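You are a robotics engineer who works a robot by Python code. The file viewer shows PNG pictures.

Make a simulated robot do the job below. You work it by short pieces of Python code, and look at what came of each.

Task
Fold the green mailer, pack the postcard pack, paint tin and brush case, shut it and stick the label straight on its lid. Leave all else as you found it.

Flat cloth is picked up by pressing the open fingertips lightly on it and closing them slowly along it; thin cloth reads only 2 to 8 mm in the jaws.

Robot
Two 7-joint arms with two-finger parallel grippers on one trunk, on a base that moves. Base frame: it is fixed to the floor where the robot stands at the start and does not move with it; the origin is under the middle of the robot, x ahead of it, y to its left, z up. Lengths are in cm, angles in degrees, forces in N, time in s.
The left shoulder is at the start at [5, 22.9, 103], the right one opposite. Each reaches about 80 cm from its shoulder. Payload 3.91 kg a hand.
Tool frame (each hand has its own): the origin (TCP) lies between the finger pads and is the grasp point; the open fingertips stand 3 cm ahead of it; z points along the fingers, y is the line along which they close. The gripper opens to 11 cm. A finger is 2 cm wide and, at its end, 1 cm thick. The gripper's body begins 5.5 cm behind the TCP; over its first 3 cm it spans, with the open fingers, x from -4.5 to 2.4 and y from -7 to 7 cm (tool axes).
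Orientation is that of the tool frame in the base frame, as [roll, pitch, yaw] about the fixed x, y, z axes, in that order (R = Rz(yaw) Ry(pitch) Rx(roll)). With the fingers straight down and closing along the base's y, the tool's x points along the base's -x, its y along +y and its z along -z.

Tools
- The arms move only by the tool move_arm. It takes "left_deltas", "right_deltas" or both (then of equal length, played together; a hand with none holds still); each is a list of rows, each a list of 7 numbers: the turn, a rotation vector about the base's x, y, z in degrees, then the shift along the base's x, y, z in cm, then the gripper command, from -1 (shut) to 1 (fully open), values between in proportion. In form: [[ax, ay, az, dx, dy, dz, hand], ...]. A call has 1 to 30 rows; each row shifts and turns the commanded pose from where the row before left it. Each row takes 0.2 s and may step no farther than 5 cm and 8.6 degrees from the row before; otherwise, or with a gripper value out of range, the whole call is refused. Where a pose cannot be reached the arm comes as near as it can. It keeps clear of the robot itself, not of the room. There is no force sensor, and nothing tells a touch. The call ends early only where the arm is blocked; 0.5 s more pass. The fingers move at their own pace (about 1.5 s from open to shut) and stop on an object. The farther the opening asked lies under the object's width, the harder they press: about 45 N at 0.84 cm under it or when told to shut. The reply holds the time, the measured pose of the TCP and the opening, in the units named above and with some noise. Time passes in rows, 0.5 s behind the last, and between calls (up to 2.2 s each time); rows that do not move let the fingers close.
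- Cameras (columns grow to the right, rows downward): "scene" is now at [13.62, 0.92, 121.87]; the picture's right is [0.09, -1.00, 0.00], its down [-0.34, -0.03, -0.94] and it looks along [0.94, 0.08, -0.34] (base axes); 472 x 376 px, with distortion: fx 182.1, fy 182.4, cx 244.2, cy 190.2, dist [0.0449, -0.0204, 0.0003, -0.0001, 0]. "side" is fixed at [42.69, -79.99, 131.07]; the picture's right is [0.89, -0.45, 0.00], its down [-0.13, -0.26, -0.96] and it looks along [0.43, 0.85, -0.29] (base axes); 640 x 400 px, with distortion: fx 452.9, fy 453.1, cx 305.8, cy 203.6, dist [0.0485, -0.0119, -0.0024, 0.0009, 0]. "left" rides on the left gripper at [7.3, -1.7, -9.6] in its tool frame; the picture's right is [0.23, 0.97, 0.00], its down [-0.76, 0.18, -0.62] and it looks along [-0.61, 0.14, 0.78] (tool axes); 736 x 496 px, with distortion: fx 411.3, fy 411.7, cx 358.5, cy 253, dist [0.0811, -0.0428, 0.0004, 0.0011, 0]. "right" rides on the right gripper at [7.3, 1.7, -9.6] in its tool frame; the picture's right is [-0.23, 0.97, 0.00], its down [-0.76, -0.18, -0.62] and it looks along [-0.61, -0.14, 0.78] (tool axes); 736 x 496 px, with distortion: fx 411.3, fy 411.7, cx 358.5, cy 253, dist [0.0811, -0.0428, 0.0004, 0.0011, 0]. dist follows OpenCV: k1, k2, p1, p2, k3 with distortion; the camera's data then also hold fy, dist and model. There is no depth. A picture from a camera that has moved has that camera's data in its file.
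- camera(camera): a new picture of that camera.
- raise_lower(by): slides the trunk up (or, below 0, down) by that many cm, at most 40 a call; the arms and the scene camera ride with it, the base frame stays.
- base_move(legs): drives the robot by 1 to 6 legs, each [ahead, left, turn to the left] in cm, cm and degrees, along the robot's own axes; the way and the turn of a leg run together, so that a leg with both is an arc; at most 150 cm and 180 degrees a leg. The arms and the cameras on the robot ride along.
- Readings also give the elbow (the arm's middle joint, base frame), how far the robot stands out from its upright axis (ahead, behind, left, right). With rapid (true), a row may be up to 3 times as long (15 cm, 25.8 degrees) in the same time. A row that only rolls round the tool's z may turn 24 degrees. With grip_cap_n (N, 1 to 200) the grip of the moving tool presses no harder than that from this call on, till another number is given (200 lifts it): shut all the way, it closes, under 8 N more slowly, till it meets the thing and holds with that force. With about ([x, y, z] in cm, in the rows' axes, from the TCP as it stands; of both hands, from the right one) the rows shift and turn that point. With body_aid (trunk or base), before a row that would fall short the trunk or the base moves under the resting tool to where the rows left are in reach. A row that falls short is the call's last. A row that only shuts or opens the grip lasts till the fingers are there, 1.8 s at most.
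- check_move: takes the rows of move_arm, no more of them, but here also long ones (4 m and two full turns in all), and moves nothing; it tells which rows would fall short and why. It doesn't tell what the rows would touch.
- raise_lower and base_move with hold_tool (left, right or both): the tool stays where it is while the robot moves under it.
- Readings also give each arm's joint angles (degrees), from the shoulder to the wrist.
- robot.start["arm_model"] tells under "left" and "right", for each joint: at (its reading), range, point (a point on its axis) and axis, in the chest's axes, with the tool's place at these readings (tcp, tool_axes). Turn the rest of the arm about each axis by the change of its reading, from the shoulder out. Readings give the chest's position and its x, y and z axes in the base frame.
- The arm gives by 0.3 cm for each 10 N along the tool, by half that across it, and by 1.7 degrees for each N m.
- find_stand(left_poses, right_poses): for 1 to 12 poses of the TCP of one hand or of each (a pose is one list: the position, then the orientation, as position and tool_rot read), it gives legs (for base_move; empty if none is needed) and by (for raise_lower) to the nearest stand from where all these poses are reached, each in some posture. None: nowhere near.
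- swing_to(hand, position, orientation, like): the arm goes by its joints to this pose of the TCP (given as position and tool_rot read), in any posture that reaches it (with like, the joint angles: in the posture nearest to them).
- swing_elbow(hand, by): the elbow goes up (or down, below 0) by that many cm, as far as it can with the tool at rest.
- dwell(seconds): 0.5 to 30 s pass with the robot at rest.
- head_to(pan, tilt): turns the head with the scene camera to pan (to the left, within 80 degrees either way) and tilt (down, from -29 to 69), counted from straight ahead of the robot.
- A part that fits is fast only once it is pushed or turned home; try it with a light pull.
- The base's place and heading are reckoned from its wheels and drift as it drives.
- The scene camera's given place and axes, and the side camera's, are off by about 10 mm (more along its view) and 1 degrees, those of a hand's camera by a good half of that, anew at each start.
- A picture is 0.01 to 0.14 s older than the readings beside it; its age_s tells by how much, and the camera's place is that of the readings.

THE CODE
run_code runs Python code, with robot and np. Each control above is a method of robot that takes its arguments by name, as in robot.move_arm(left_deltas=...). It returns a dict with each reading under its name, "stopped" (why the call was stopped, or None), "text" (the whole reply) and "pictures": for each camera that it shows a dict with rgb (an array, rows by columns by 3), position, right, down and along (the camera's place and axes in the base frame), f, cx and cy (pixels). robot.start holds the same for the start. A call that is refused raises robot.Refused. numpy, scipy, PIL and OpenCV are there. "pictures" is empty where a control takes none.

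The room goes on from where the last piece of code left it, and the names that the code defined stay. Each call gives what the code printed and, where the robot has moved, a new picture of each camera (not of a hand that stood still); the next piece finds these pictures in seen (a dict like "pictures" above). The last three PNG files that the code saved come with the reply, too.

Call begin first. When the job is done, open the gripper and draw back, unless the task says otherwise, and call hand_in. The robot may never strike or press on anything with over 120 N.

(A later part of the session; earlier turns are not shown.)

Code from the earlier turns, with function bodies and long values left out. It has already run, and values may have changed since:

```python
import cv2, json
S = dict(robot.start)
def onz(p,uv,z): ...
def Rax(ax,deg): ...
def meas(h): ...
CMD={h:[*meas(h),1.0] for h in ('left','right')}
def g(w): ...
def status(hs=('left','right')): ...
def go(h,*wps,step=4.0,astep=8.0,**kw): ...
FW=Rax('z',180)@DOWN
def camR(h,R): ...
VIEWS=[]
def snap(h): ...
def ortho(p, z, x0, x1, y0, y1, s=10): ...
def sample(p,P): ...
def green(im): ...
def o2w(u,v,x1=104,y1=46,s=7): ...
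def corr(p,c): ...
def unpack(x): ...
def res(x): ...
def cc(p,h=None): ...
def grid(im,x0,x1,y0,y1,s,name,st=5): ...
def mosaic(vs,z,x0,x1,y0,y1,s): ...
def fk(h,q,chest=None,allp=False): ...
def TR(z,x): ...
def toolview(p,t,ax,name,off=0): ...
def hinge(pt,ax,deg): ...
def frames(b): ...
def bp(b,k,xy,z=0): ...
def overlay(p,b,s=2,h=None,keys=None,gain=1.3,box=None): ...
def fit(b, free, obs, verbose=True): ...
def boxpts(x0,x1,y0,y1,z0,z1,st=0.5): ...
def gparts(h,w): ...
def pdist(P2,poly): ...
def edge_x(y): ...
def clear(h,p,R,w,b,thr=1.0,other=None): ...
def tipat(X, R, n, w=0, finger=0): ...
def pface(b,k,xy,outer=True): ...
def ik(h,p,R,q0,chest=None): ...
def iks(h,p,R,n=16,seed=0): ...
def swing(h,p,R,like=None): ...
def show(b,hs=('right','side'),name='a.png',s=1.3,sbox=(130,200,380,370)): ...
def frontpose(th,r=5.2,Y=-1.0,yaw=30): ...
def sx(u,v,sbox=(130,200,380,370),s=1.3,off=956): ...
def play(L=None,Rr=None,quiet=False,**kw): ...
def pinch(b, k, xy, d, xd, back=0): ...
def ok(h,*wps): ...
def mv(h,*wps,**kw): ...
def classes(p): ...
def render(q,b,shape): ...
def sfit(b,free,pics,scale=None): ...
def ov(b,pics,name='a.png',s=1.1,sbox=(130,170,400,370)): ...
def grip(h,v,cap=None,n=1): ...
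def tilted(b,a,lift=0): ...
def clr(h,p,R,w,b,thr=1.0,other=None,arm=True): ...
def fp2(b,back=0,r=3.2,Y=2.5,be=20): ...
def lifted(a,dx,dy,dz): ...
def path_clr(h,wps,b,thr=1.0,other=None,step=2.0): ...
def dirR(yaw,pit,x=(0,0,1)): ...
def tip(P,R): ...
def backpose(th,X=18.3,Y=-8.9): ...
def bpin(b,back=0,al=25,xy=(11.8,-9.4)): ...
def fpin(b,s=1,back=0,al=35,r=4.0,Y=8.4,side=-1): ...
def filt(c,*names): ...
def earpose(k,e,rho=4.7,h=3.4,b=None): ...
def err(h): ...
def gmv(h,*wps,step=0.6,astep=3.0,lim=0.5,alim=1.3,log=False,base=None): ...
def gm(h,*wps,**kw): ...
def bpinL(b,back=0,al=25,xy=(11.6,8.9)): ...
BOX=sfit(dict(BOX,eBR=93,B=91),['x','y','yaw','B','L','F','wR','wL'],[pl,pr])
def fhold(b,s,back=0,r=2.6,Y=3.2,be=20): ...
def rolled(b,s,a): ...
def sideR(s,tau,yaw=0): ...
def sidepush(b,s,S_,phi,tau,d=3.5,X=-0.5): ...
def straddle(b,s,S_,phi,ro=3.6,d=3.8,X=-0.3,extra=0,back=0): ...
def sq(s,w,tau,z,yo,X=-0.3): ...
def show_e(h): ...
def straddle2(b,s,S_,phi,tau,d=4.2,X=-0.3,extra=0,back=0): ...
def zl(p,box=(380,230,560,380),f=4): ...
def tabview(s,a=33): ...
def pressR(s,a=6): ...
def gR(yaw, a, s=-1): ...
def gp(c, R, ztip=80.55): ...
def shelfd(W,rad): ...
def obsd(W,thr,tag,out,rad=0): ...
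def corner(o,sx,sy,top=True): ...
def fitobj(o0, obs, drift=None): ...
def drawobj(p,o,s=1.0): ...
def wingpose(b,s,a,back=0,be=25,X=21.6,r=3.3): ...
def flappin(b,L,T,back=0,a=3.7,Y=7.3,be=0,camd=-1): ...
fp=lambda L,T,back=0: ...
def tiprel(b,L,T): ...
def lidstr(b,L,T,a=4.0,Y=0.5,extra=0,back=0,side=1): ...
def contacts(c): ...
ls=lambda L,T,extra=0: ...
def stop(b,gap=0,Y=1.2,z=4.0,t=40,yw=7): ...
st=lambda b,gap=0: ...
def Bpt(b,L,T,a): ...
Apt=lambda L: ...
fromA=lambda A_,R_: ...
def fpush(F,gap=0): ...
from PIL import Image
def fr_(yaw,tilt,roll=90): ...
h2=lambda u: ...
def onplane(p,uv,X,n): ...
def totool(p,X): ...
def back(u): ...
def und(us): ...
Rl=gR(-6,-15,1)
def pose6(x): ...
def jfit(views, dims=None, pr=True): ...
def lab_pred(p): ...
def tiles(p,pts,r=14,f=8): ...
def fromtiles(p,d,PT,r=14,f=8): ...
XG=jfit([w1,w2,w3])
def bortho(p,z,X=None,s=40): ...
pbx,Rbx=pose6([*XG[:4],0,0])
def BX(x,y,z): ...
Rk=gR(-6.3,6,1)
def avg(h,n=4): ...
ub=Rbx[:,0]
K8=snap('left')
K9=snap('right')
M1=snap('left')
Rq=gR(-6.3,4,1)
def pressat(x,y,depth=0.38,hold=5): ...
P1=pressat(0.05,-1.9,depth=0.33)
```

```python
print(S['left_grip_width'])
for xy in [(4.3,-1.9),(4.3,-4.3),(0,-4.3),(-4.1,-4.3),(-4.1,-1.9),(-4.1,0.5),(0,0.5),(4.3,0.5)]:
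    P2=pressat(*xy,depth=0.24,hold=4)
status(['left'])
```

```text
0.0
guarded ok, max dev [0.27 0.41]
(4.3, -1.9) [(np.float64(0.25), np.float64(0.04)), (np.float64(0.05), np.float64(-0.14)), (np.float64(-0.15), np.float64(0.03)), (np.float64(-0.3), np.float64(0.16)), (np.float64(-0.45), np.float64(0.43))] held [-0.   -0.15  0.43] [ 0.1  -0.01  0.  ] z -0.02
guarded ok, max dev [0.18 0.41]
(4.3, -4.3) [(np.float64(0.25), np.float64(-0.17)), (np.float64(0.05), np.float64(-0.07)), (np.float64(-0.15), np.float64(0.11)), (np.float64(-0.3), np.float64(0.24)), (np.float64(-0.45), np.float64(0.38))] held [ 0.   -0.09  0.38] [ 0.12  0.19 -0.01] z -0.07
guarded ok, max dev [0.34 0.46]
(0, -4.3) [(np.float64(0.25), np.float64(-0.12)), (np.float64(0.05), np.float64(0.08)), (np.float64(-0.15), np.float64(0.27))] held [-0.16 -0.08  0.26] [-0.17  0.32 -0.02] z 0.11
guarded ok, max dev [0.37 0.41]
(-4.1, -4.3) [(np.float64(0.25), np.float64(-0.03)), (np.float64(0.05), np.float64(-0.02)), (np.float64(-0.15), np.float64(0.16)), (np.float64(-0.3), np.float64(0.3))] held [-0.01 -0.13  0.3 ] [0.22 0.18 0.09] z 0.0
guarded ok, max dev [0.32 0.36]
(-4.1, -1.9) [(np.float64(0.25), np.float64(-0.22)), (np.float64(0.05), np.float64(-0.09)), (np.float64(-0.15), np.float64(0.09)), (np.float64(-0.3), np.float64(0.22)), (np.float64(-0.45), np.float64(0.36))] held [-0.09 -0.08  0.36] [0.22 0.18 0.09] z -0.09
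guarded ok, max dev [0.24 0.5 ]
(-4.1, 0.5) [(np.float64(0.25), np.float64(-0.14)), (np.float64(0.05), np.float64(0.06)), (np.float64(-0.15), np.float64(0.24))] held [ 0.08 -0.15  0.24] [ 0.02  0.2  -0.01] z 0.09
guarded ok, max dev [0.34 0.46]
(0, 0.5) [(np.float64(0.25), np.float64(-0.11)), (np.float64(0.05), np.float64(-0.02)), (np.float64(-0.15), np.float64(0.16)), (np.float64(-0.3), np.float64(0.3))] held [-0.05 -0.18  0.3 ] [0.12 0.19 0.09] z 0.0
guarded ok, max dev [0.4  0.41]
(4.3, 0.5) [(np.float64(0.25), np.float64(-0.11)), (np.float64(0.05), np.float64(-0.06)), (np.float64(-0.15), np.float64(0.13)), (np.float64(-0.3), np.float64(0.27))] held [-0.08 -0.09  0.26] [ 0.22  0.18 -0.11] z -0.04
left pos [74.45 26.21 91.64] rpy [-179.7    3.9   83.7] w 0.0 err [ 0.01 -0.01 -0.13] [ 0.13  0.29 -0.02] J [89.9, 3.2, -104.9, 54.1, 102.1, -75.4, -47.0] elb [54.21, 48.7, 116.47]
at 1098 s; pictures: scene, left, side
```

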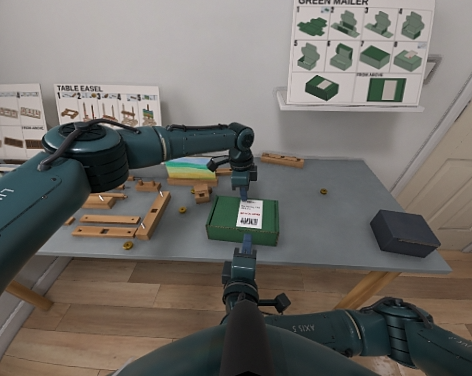

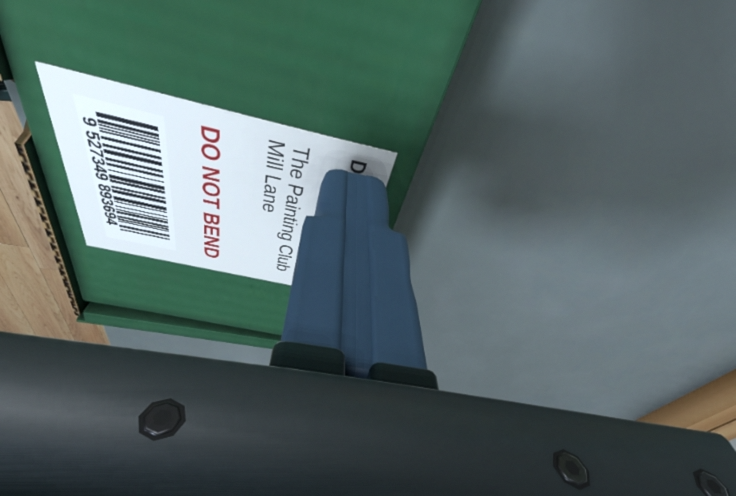

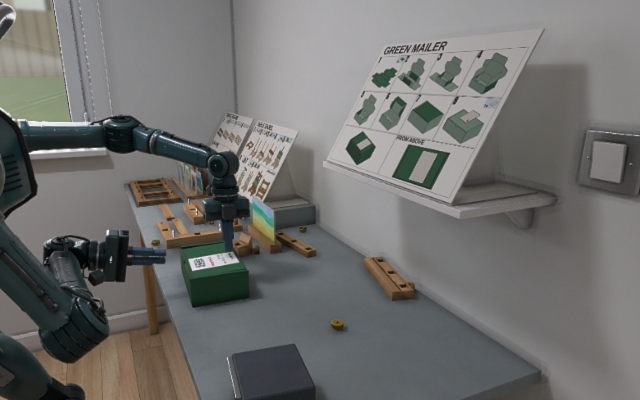

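```python
c=BX(0.05,-1.9,0); pc=np.array([c[0],c[1]+0.1,90.27])
gm('left',(pc+[0,0,1.5],Rq),(pc+[0,0,0.4],Rq),step=1.2)
for dz in(0.15,0.0,-0.1): go('left',(pc+[0,0,dz],None),quiet=True); print(dz,err('left'))
T0=snap('left'); S0=snap('right')
for i in range(4):
    go('left',(CMD['left'][0]+Rbx[:,1]*0.15,None),quiet=True); print(err('left'))
T1=snap('left'); S1=snap('right')
go('left',(CMD['left'][0]+[0,0,1.5],None),step=0.5,quiet=True)
Image.fromarray(np.hstack([T0['rgb'],T1['rgb']])).save('a.png')
d=np.abs(S0['rgb'].astype(int)-S1['rgb']).clip(0,60)*4
Image.fromarray(np.hstack([np.rot90(zl(S0,(280,0,620,350),2),-1),np.rot90(cv2.resize(d[0:350,280:620].astype(np.uint8),None,fx=2,fy=2),-1)])).save('b.png')
```

```text
guarded ok, max dev [0.26 0.32]
0.15 (array([ 0.05, -0.05, -0.09]), array([ 0.13,  0.29, -0.02]))
0.0 (array([ 0.04, -0.05,  0.05]), array([ 0.12,  0.19, -0.01]))
-0.1 (array([ 0.01, -0.05,  0.13]), array([0.11, 0.09, 0.09]))
(array([-0.01, -0.2 ,  0.13]), array([0.12, 0.19, 0.09]))
(array([-0.02, -0.33,  0.13]), array([-0.19,  0.12, -0.01]))
(array([-0.03, -0.28,  0.08]), array([-0.29,  0.13, -0.11]))
(array([-0.16, -0.32,  0.1 ]), array([-0.29,  0.13, -0.11]))
at 1107 s; pictures: scene, left, side, a.png, b.png
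```

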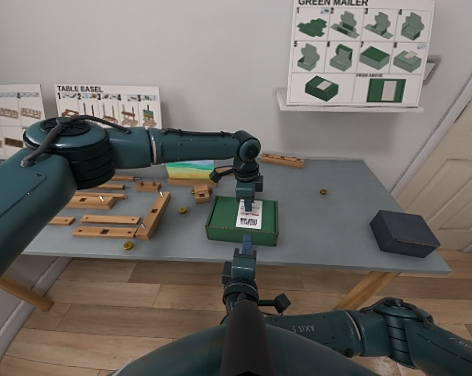

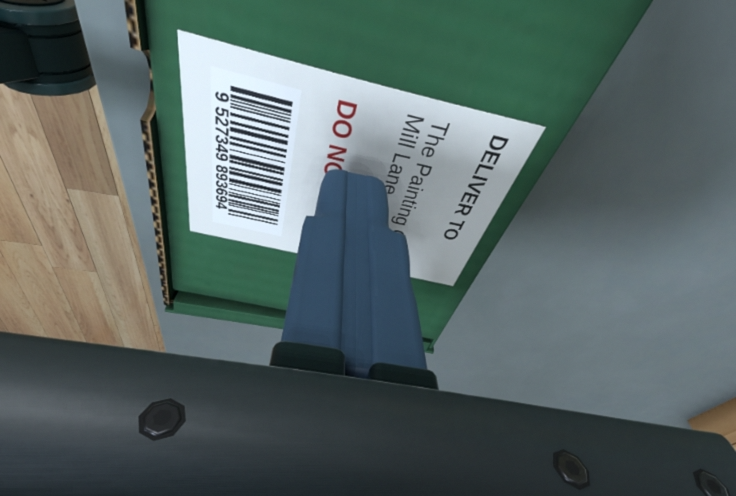

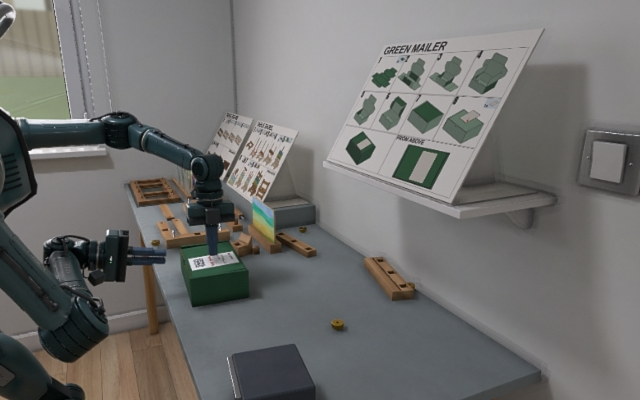

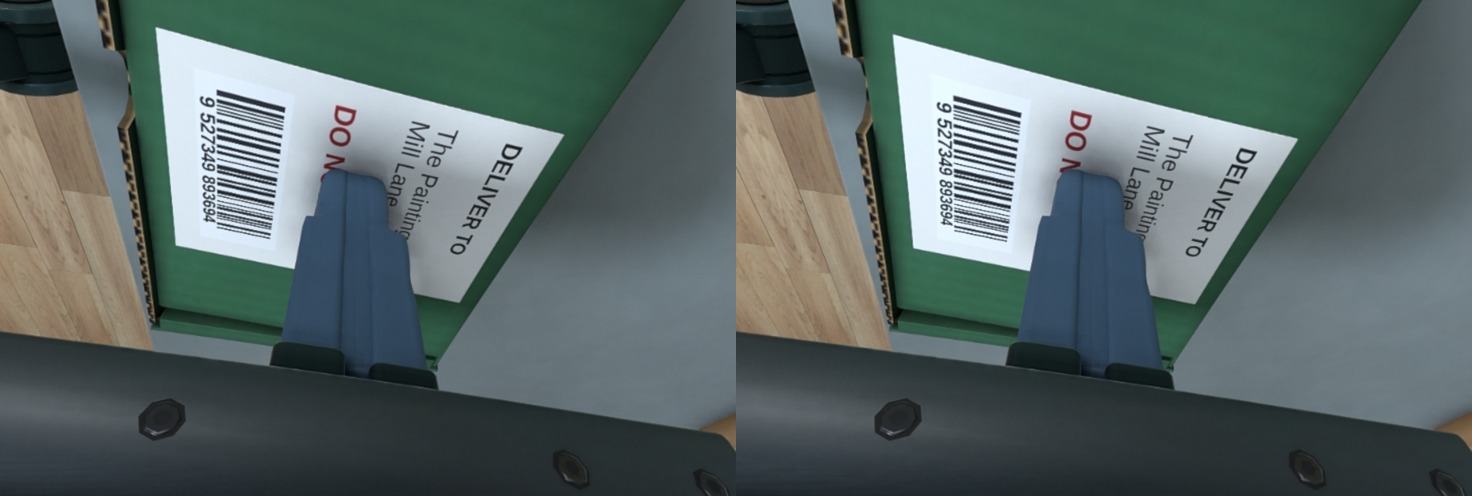

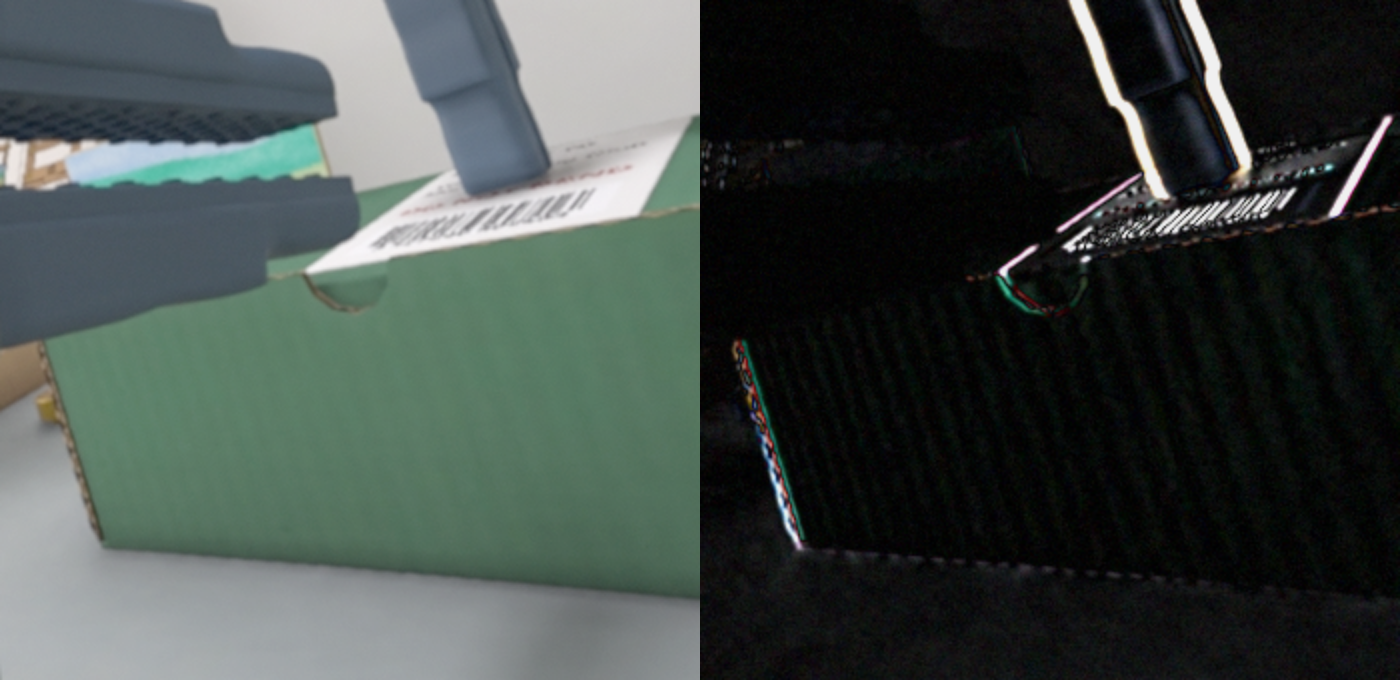

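```python
mv('left',([71,27,99],Rq),([70.5,31,104.5],Rl,g(11)),step=3); grip('left',g(11),cap=30)
M2=snap('left')
Image.fromarray(bortho(M2,-0.35,XG,50)).save('a.png')
print([ (i,v.get('h'),np.round(v['position'],0).tolist()) for i,v in enumerate(VIEWS[:30])])
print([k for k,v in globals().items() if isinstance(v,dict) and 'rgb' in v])
```

```text
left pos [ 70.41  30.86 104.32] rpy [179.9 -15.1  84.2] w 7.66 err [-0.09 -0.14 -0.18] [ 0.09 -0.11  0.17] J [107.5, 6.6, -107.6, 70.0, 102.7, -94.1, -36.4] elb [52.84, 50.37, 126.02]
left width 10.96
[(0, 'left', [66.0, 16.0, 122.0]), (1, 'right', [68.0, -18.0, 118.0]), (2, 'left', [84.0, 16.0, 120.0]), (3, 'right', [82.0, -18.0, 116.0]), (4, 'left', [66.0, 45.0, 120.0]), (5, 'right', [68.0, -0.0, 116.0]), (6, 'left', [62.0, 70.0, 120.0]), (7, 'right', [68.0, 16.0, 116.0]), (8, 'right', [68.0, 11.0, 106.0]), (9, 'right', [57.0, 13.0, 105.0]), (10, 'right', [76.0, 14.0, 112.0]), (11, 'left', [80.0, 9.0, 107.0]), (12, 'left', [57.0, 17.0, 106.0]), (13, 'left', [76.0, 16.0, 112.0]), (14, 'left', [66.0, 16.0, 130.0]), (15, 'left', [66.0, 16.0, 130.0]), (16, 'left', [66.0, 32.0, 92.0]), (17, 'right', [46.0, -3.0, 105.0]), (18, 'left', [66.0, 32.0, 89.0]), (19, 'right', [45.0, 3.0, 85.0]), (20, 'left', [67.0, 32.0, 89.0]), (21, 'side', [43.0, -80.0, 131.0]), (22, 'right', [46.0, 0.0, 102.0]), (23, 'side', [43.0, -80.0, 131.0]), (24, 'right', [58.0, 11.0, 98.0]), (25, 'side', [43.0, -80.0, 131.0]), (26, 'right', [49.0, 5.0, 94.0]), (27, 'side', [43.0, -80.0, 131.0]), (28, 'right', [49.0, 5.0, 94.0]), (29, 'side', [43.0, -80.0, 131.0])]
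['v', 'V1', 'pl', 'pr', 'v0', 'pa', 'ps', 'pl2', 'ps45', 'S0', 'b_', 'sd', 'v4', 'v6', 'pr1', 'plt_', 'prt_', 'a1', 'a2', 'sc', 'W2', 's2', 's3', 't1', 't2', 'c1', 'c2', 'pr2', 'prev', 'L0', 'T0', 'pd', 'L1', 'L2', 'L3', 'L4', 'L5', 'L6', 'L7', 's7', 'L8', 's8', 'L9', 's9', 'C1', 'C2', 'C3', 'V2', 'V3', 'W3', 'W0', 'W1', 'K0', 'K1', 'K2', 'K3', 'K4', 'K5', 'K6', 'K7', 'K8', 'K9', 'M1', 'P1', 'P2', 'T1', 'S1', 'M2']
at 1109 s; pictures: scene, left, side, a.png
```

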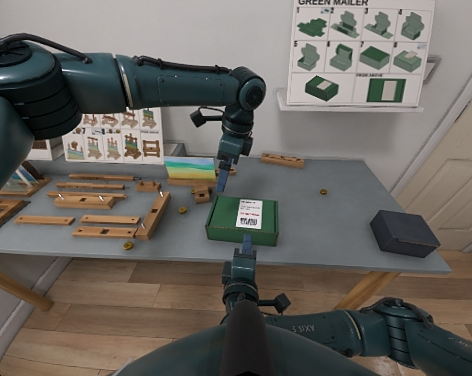

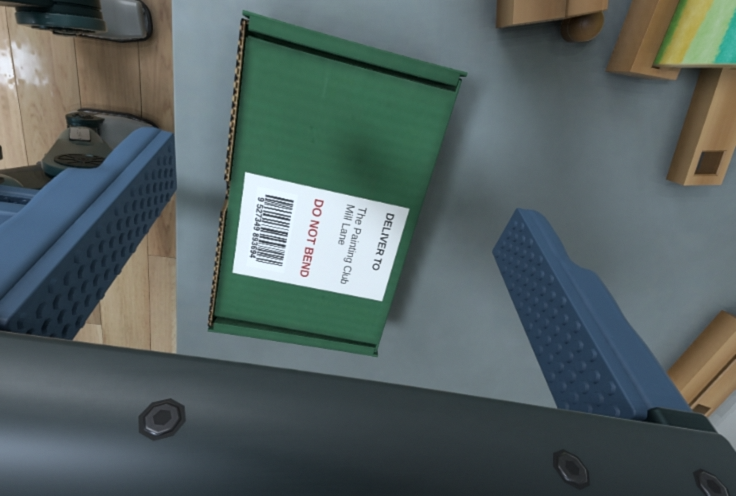

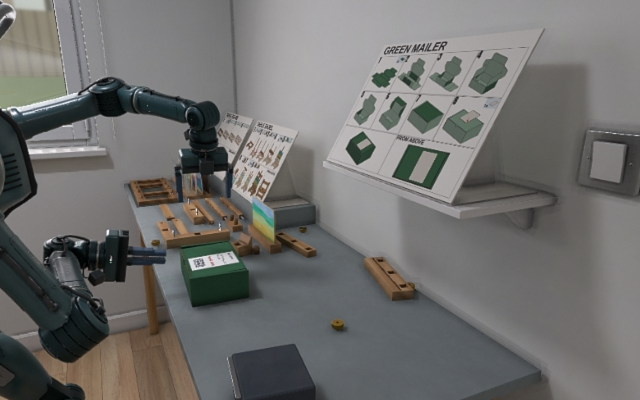

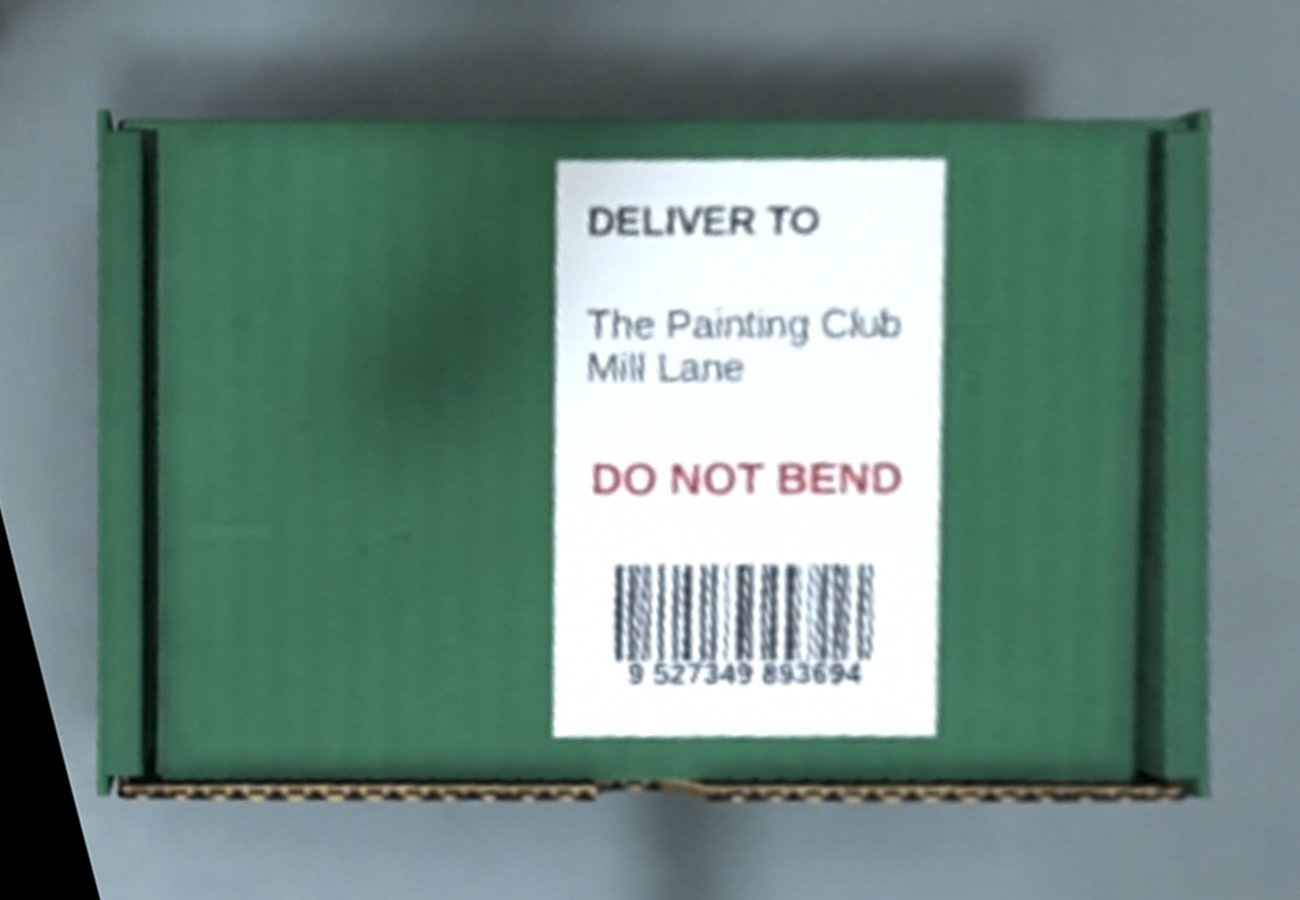

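```python
sd0=robot.start['pictures']['side']; sd1=snap('side')
Image.fromarray(np.hstack([zl(sd0,(330,230,450,340),8),zl(sd1,(330,230,450,340),8)])).save('a.png')
Image.fromarray(np.vstack([zl(sd0,(110,150,560,400),3),zl(sd1,(110,150,560,400),3)])).save('b.png')
Image.fromarray(np.hstack([ortho(cc(VIEWS[2]),82.5,96,118,-10,24,25),ortho(cc(VIEWS[3]),82.5,96,118,-10,24,25)])).save('c.png')
```

```text
at 1109 s; pictures: a.png, b.png, c.png
```

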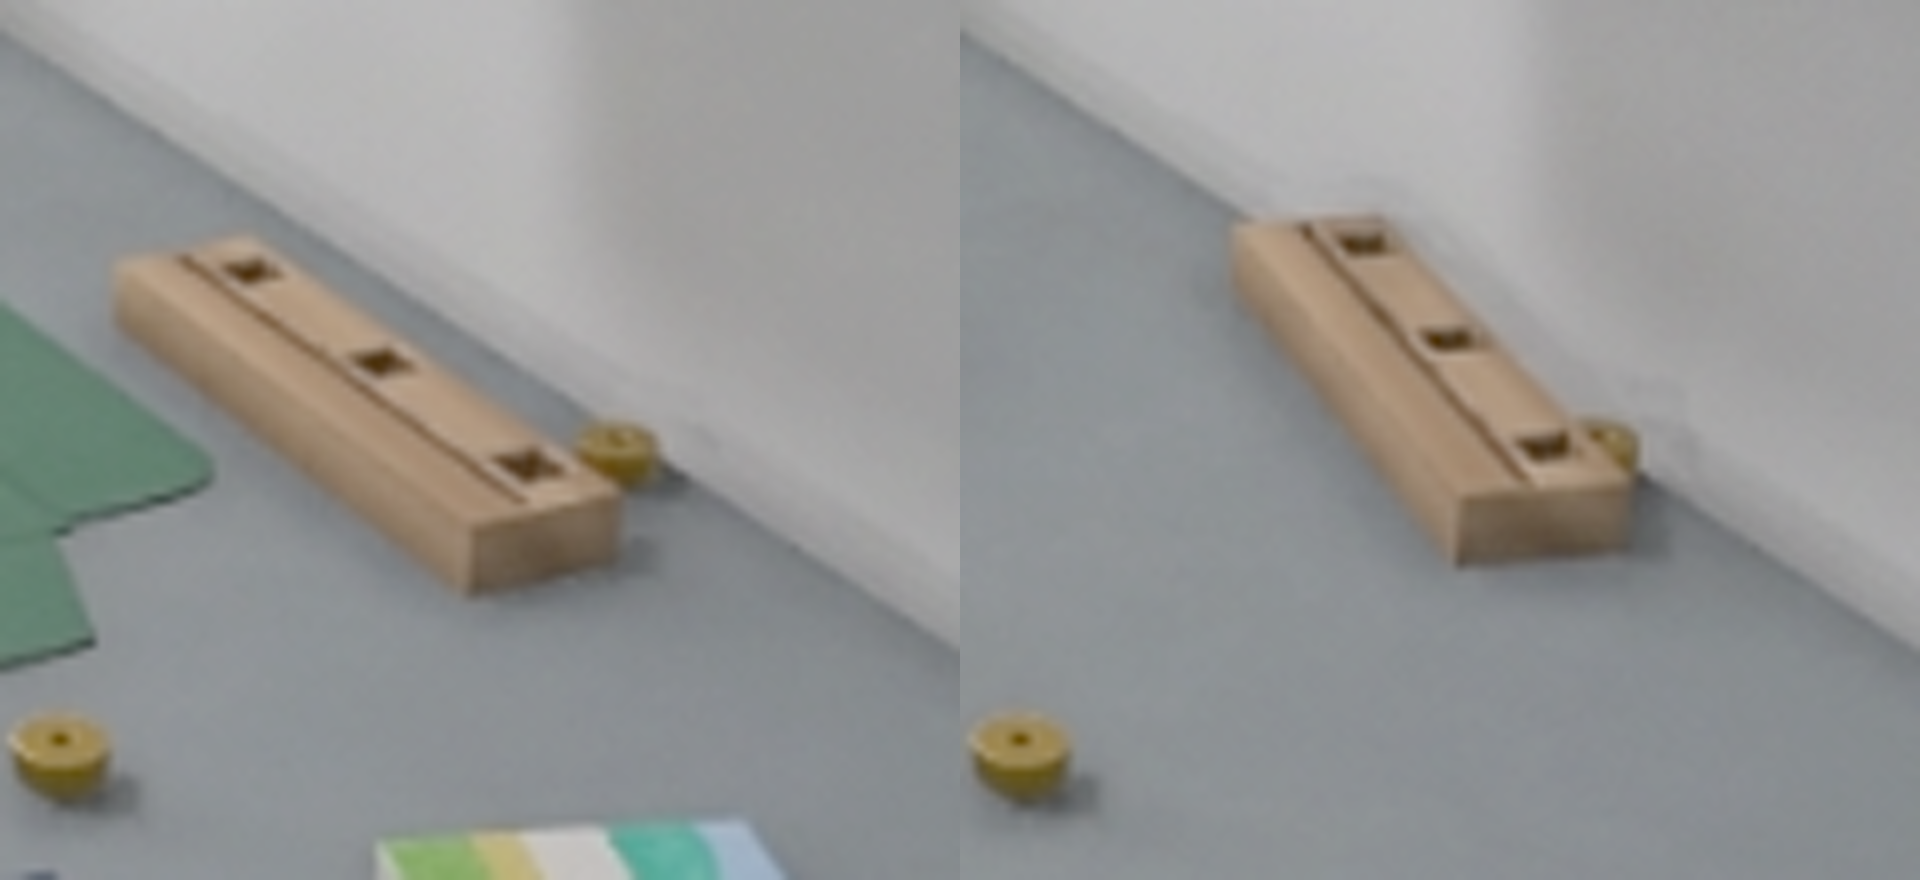

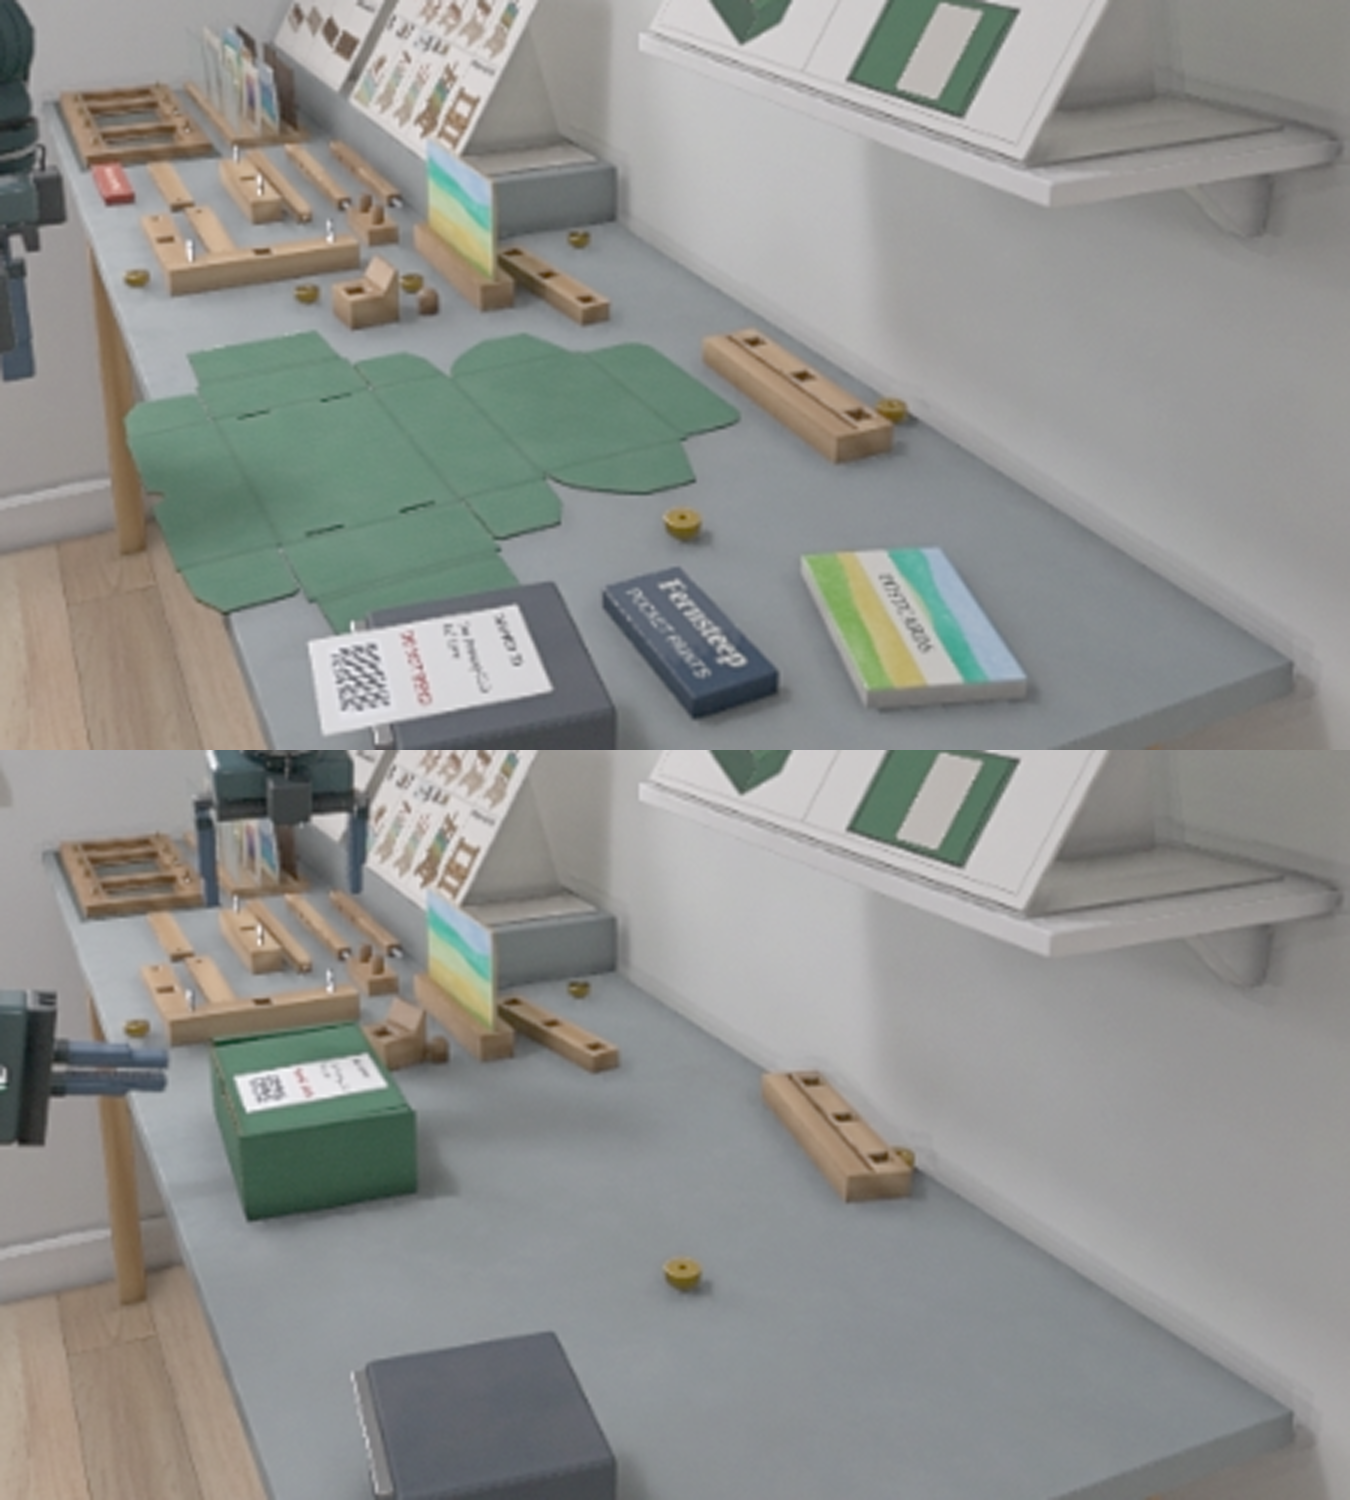

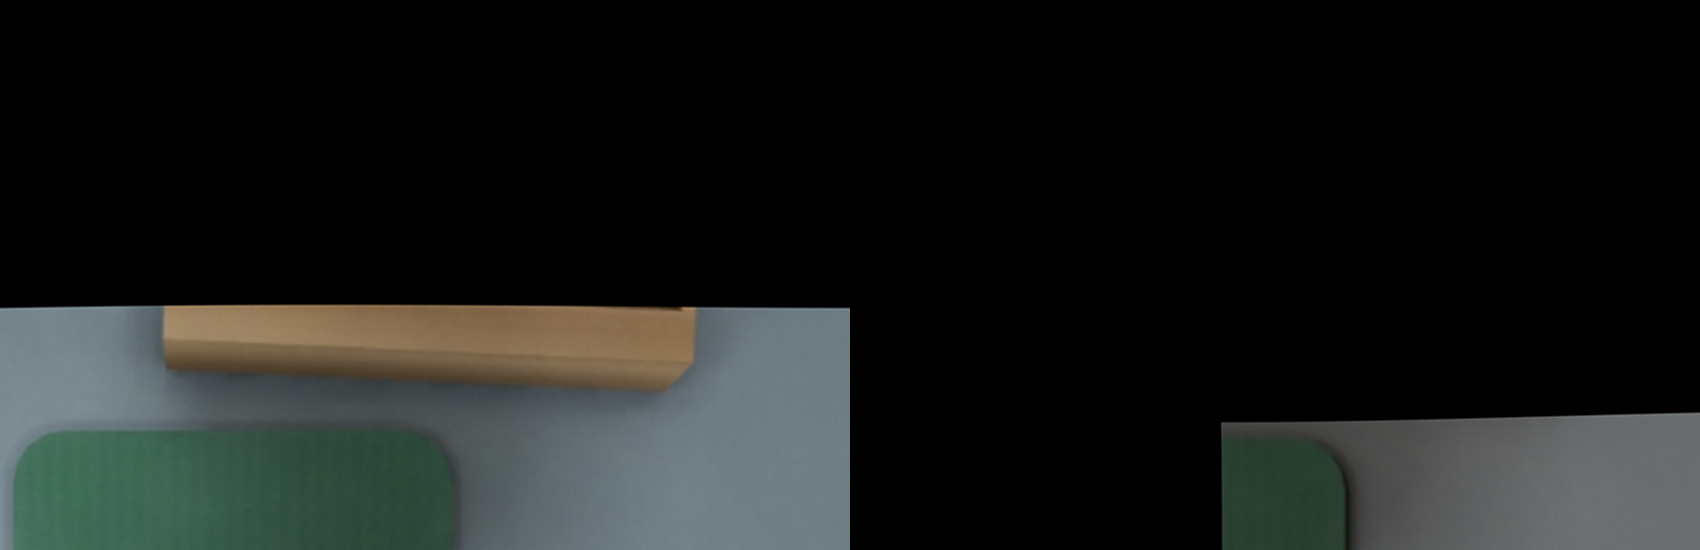

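```python
mv('left',([74,42,110],Rl),step=3)
N1=snap('left')
mv('left',([80,42,110],Rax('y',-15)@Rl),step=3)
N2=snap('left')
Image.fromarray(np.hstack([ortho(cc(VIEWS[4]),81.5,60,105,24,60,22),ortho(cc(N2),81.5,60,105,24,60,22)])).save('a.png')
Image.fromarray(np.hstack([zl(sd0,(190,200,330,280),7),zl(snap('side'),(190,200,330,280),7)])).save('b.png')
```

```text
left pos [ 73.95  41.96 109.82] rpy [179.9 -14.9  84. ] w 10.96 err [-0.05 -0.04 -0.18] [-0.11 -0.09 -0.03] J [111.7, 19.2, -107.1, 68.3, 100.9, -98.5, -50.8] elb [51.23, 57.46, 127.94]
left pos [ 80.1   41.93 109.92] rpy [164.6 -15.9  88.3] w 10.96 err [ 0.1  -0.07 -0.08] [-0.13  0.13  0.16] J [111.1, 16.7, -109.3, 63.1, 91.8, -86.8, -50.1] elb [51.68, 56.05, 127.67]
at 1111 s; pictures: scene, left, side, a.png, b.png
```

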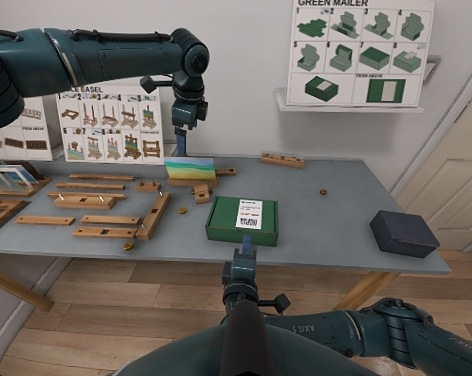

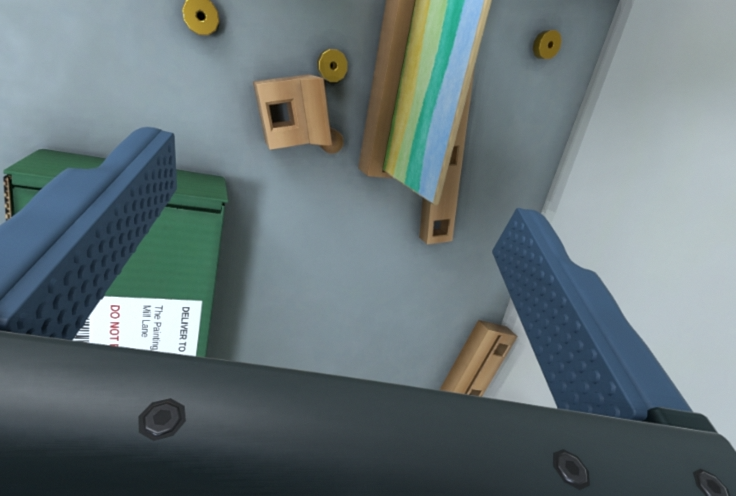

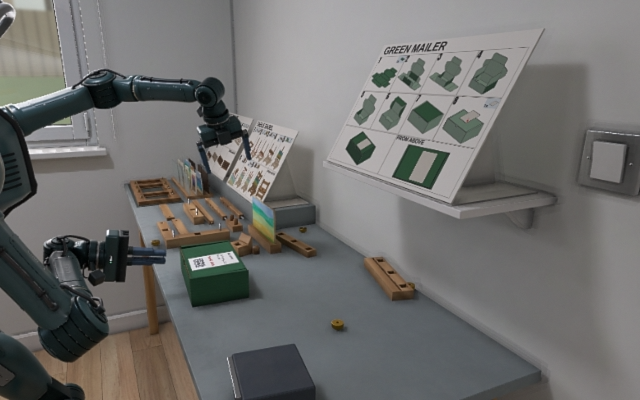

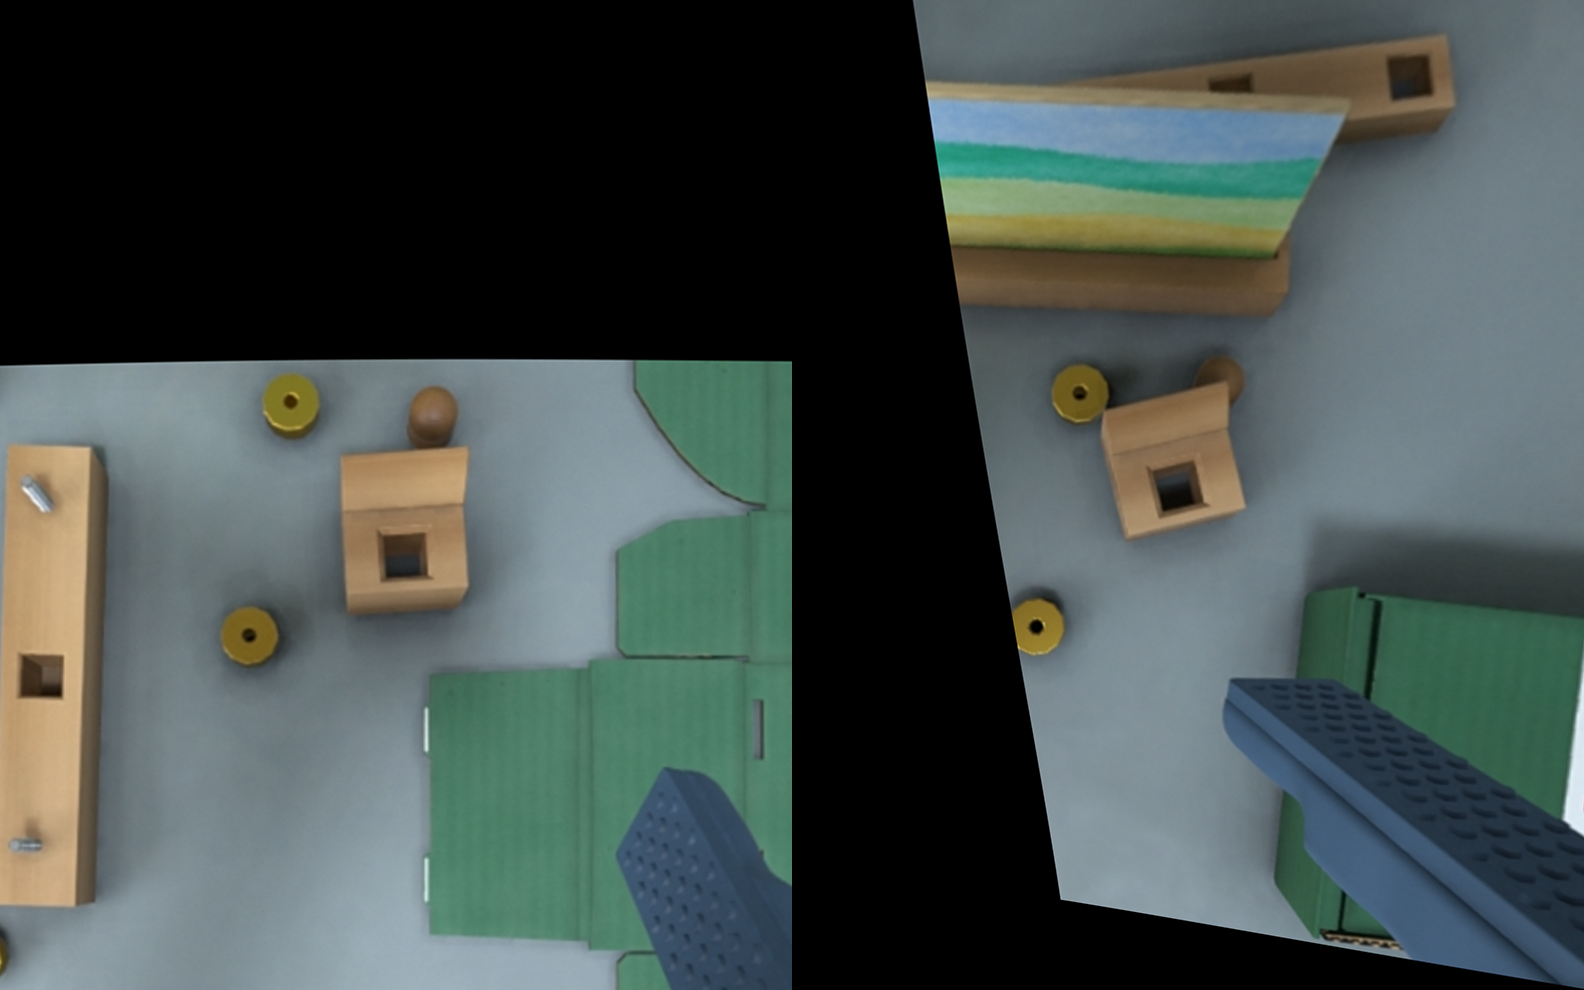

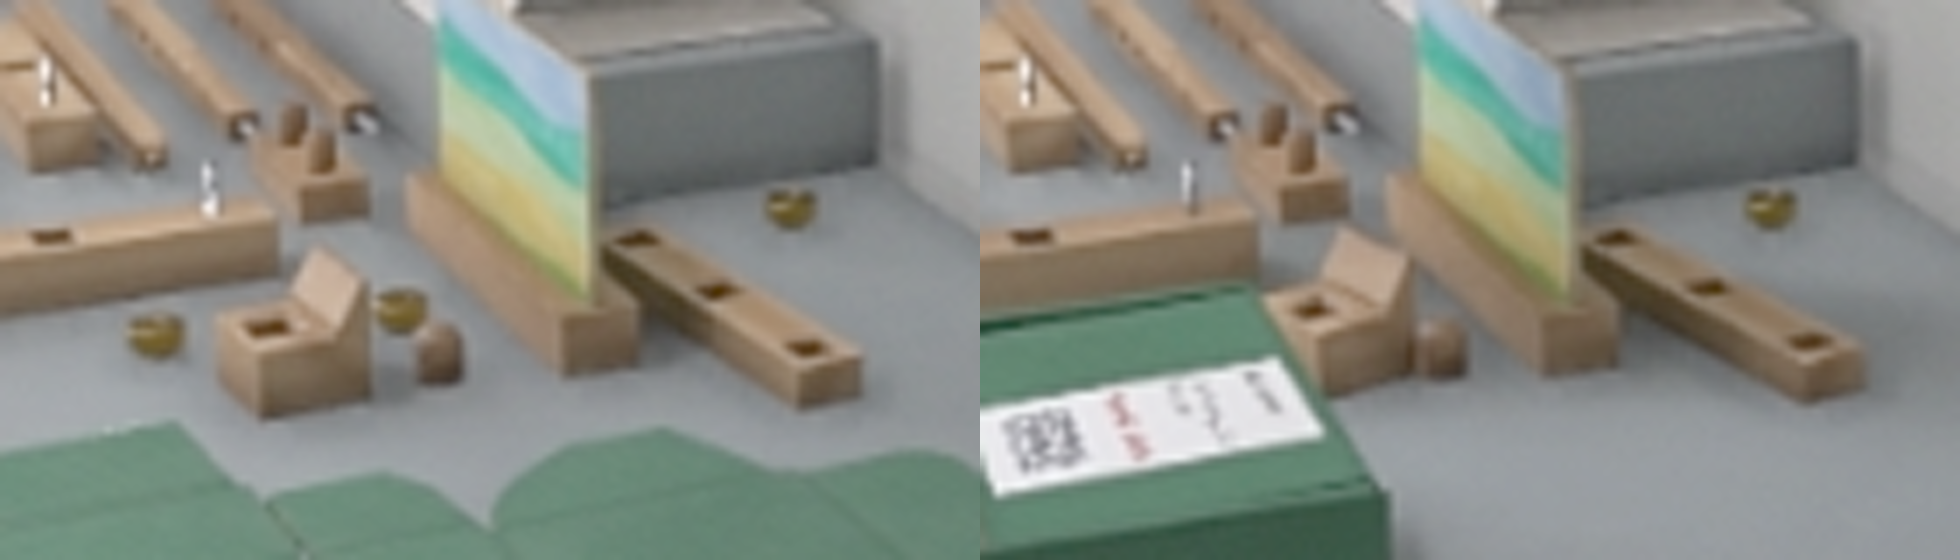

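```python
sv=[(i,v) for i,v in enumerate(VIEWS) if v.get('h')=='side']; print([i for i,v in sv])
sel=[sv[k] for k in np.linspace(0,min(len(sv)-1,14),8).astype(int)]
ims=[zl(sd0,(190,205,330,300),3.4)]+[zl(v,(190,205,330,300),3.4) for i,v in sel[:7]]; print([i for i,v in sel])
Image.fromarray(np.vstack([np.hstack(ims[:4]),np.hstack(ims[4:])])).save('a.png')
f7=lambda u,o=0:((np.array(u)-[o,0]+.5)/7-.5+[190,200])
for nm,a,b,z in[('block hole',(268,327),(1311,309),83.6),('knob',(440,345),(1441,340),82),('rail2 hole',(805,347),(1809,341),82),('rail2 far hole',(635,238),(1615,237),82)]:
    A=onz(cc(sd0,'side'),f7(a),z);B=onz(cc(sd0,'side'),f7(b,980),z); print(nm,A.round(1),B.round(1),(B-A).round(1))
f8=lambda u,o=0:((np.array(u)-[o,0]+.5)/8-.5+[330,230])
for nm,a,b,z in[('h1',(251,270),(1362,243),82.6),('h2',(380,361),(1447,338),82.6),('h3',(527,464),(1545,445),82.6),('c_nr',(470,530),(1457,498),82.6),('c_br',(622,492),(1631,484),82.6),('nut',(616,440),(1600,436),81.5)]:
    A=onz(cc(sd0,'side'),f8(a),z);B=onz(cc(sd0,'side'),f8(b,960),z); print(nm,A.round(1),B.round(1),(B-A).round(1))
```

```text
[21, 23, 25, 27, 29, 34, 38, 44, 46, 48, 50, 52, 55, 58, 60, 62, 65, 71, 77, 93, 121, 126, 128, 150, 157, 160, 162, 164, 167, 170, 172, 174, 176, 197, 208, 210, 216, 225, 239, 244, 251, 254, 257, 262, 267, 272, 277, 280, 284, 287, 293, 296, 304, 313, 317, 336, 337, 338, 342, 348, 351, 362, 364, 366, 411, 414]
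[21, 25, 29, 38, 46, 50, 55, 60]
block hole [78.9 41.1 83.6] [82.  42.  83.6] [3.1 0.9 0. ]
knob [86.1 39.8 82. ] [87.1 40.  82. ] [1.  0.2 0. ]
rail2 hole [100.   32.7  82. ] [101.3  32.9  82. ] [1.2 0.2 0. ]
rail2 far hole [99.1 48.7 82. ] [99.2 48.8 82. ] [0.1 0.1 0. ]
h1 [108.4  15.   82.6] [114.5  14.7  82.6] [ 6.1 -0.3  0. ]
h2 [108.    7.   82.6] [112.3   6.9  82.6] [ 4.2 -0.1  0. ]
h3 [107.7  -1.1  82.6] [110.1  -0.8  82.6] [2.4 0.3 0. ]
c_nr [103.5  -3.8  82.6] [105.5  -2.5  82.6] [2.  1.3 0. ]
c_br [109.1  -3.8  82.6] [110.7  -4.   82.6] [ 1.7 -0.2  0. ]
nut [112.7   0.8  81.5] [113.6   0.7  81.5] [ 0.9 -0.1  0. ]
at 1111 s; pictures: a.png
```

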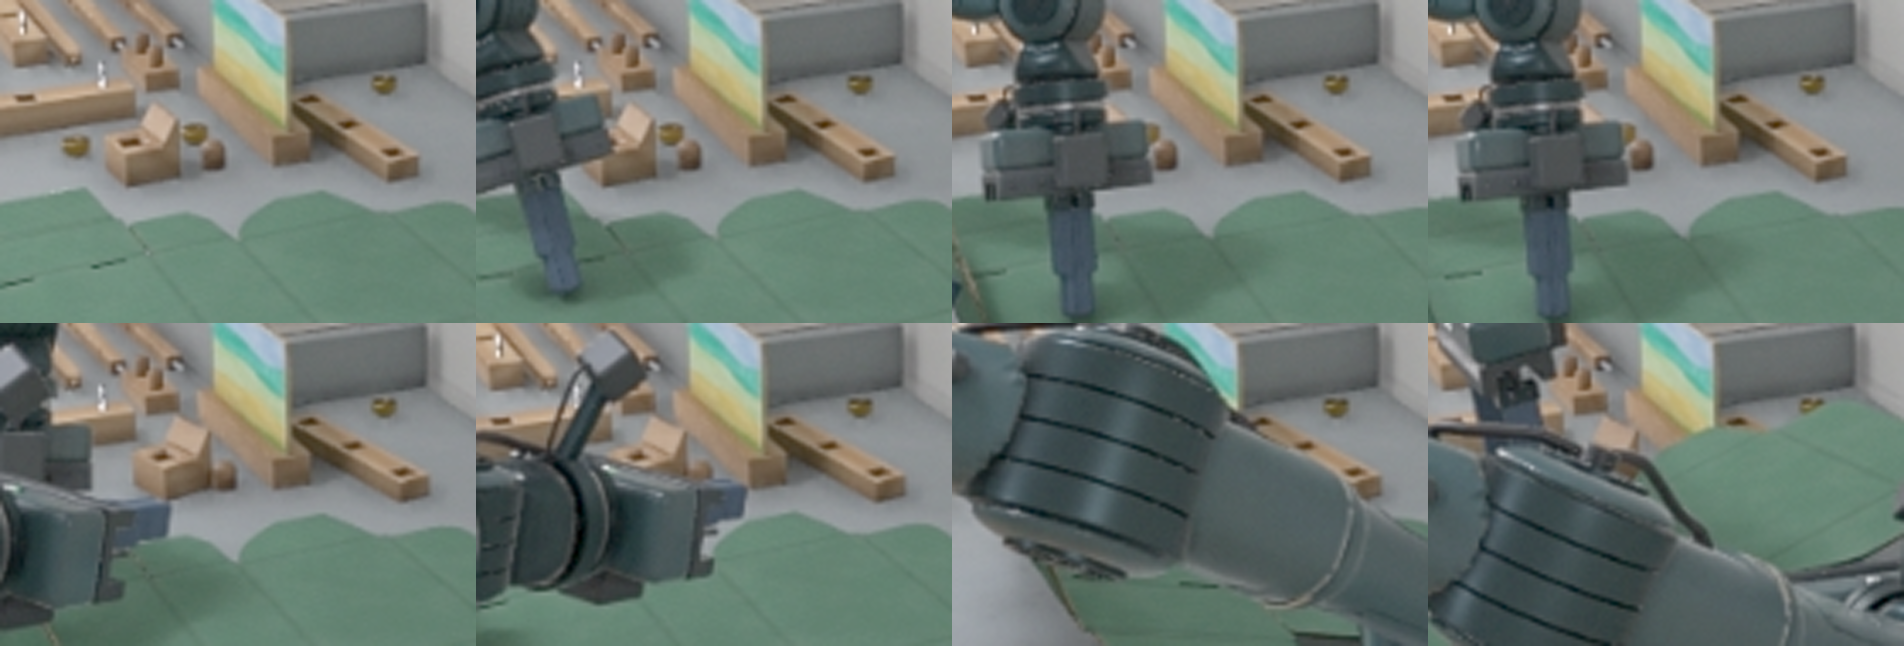

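```python
mv('left',([72,45,110],gR(-6,0,1)),([63,46,106],gR(0,0,1),g(8)),step=3)
Rr_=Rax('y',-50)@FW
wps=[([54,22,96],None),([58,4,100],fr_(0,20,60)),([62,-2,103],Rr_,g(9))]
print(ok('right',*wps)); path_clr('right',wps,BOX,thr=4)
cur=np.array([S['robot x, y, heading'][0],S['robot x, y, heading'][1],0])
q=np.array(S['right_joint angles'])
for w in wps[1:]: q,e=ik('right',np.array(w[0],float),w[1],q); print(q.round(),round(e,2))
for b in([32,26],[34,26],[36,26],[34,30]):
    d=np.r_[b,0]-cur
    for pit in(-45,-55):
        R=Rax('z',-15)@Rax('y',pit)@FW; p=np.array([109.6,7.7,82.6])-R[:,2]*3+[0,0,.7]
        q2,e=ik('right',p-d,R,q); pts=fk('right',q2,allp=True)[2]; print(b,pit,q2.round(),round(e,2),(pts[3]+d).round(),(pts[5]+d).round())
print(S['stands out'])
```

```text
left pos [ 62.76  46.09 105.93] rpy [180.    0.   90.4] w 7.98 err [-0.24  0.09 -0.07] [-0.  -0.   0.4] J [113.3, 45.9, -106.1, 104.9, 105.6, -86.9, -33.3] elb [44.4, 70.07, 125.8]
right hand would fall short: row 2, 3 (row 2: joint 4 at its end (1 is at the shoulder); short by 8.5 cm and 15.0 degrees; another posture of the arm reaches the last pose; with body_aid the robot looks for a place from which the rows are in reach)
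False
right {'ik': (np.float64(7.0), 1)}
[  72.   66. -107.  144.  -16.  -80.  -20.] 7.02
[  94.   79. -100.  139.   39.  -64. -107.] 0.0
[32, 26] -45 [  72.   -0.  -92.   16.   50.  -38. -126.] 0.02 [ 67.   5. 108.] [95. 12. 99.]
[32, 26] -55 [  72.    6. -101.   31.   30.  -38.  -98.] 0.0 [ 66.   2. 107.] [92. 12. 96.]
[34, 26] -45 [  74.   10.  -97.   37.   44.  -45. -112.] 0.0 [ 69.  -0. 109.] [95. 12. 99.]
[34, 26] -55 [  72.   12. -101.   44.   25.  -44.  -93.] 0.0 [ 68.  -1. 108.] [92. 12. 96.]
[36, 26] -45 [  74.   15.  -98.   49.   40.  -49. -105.] 0.0 [ 70.  -3. 109.] [95. 12. 99.]
[36, 26] -55 [  72.   17. -101.   54.   22.  -49.  -89.] 0.0 [ 70.  -4. 108.] [92. 12. 96.]
[34, 30] -45 [  74.   15.  -97.   40.   45.  -43. -114.] 0.0 [ 68.   1. 109.] [95. 12. 99.]
[34, 30] -55 [  72.   18. -100.   47.   25.  -42.  -94.] 0.0 [ 68.  -0. 108.] [92. 12. 96.]
[50.2, 29.5, 50.6, 33.9]
at 1113 s; pictures: scene, left, side
```

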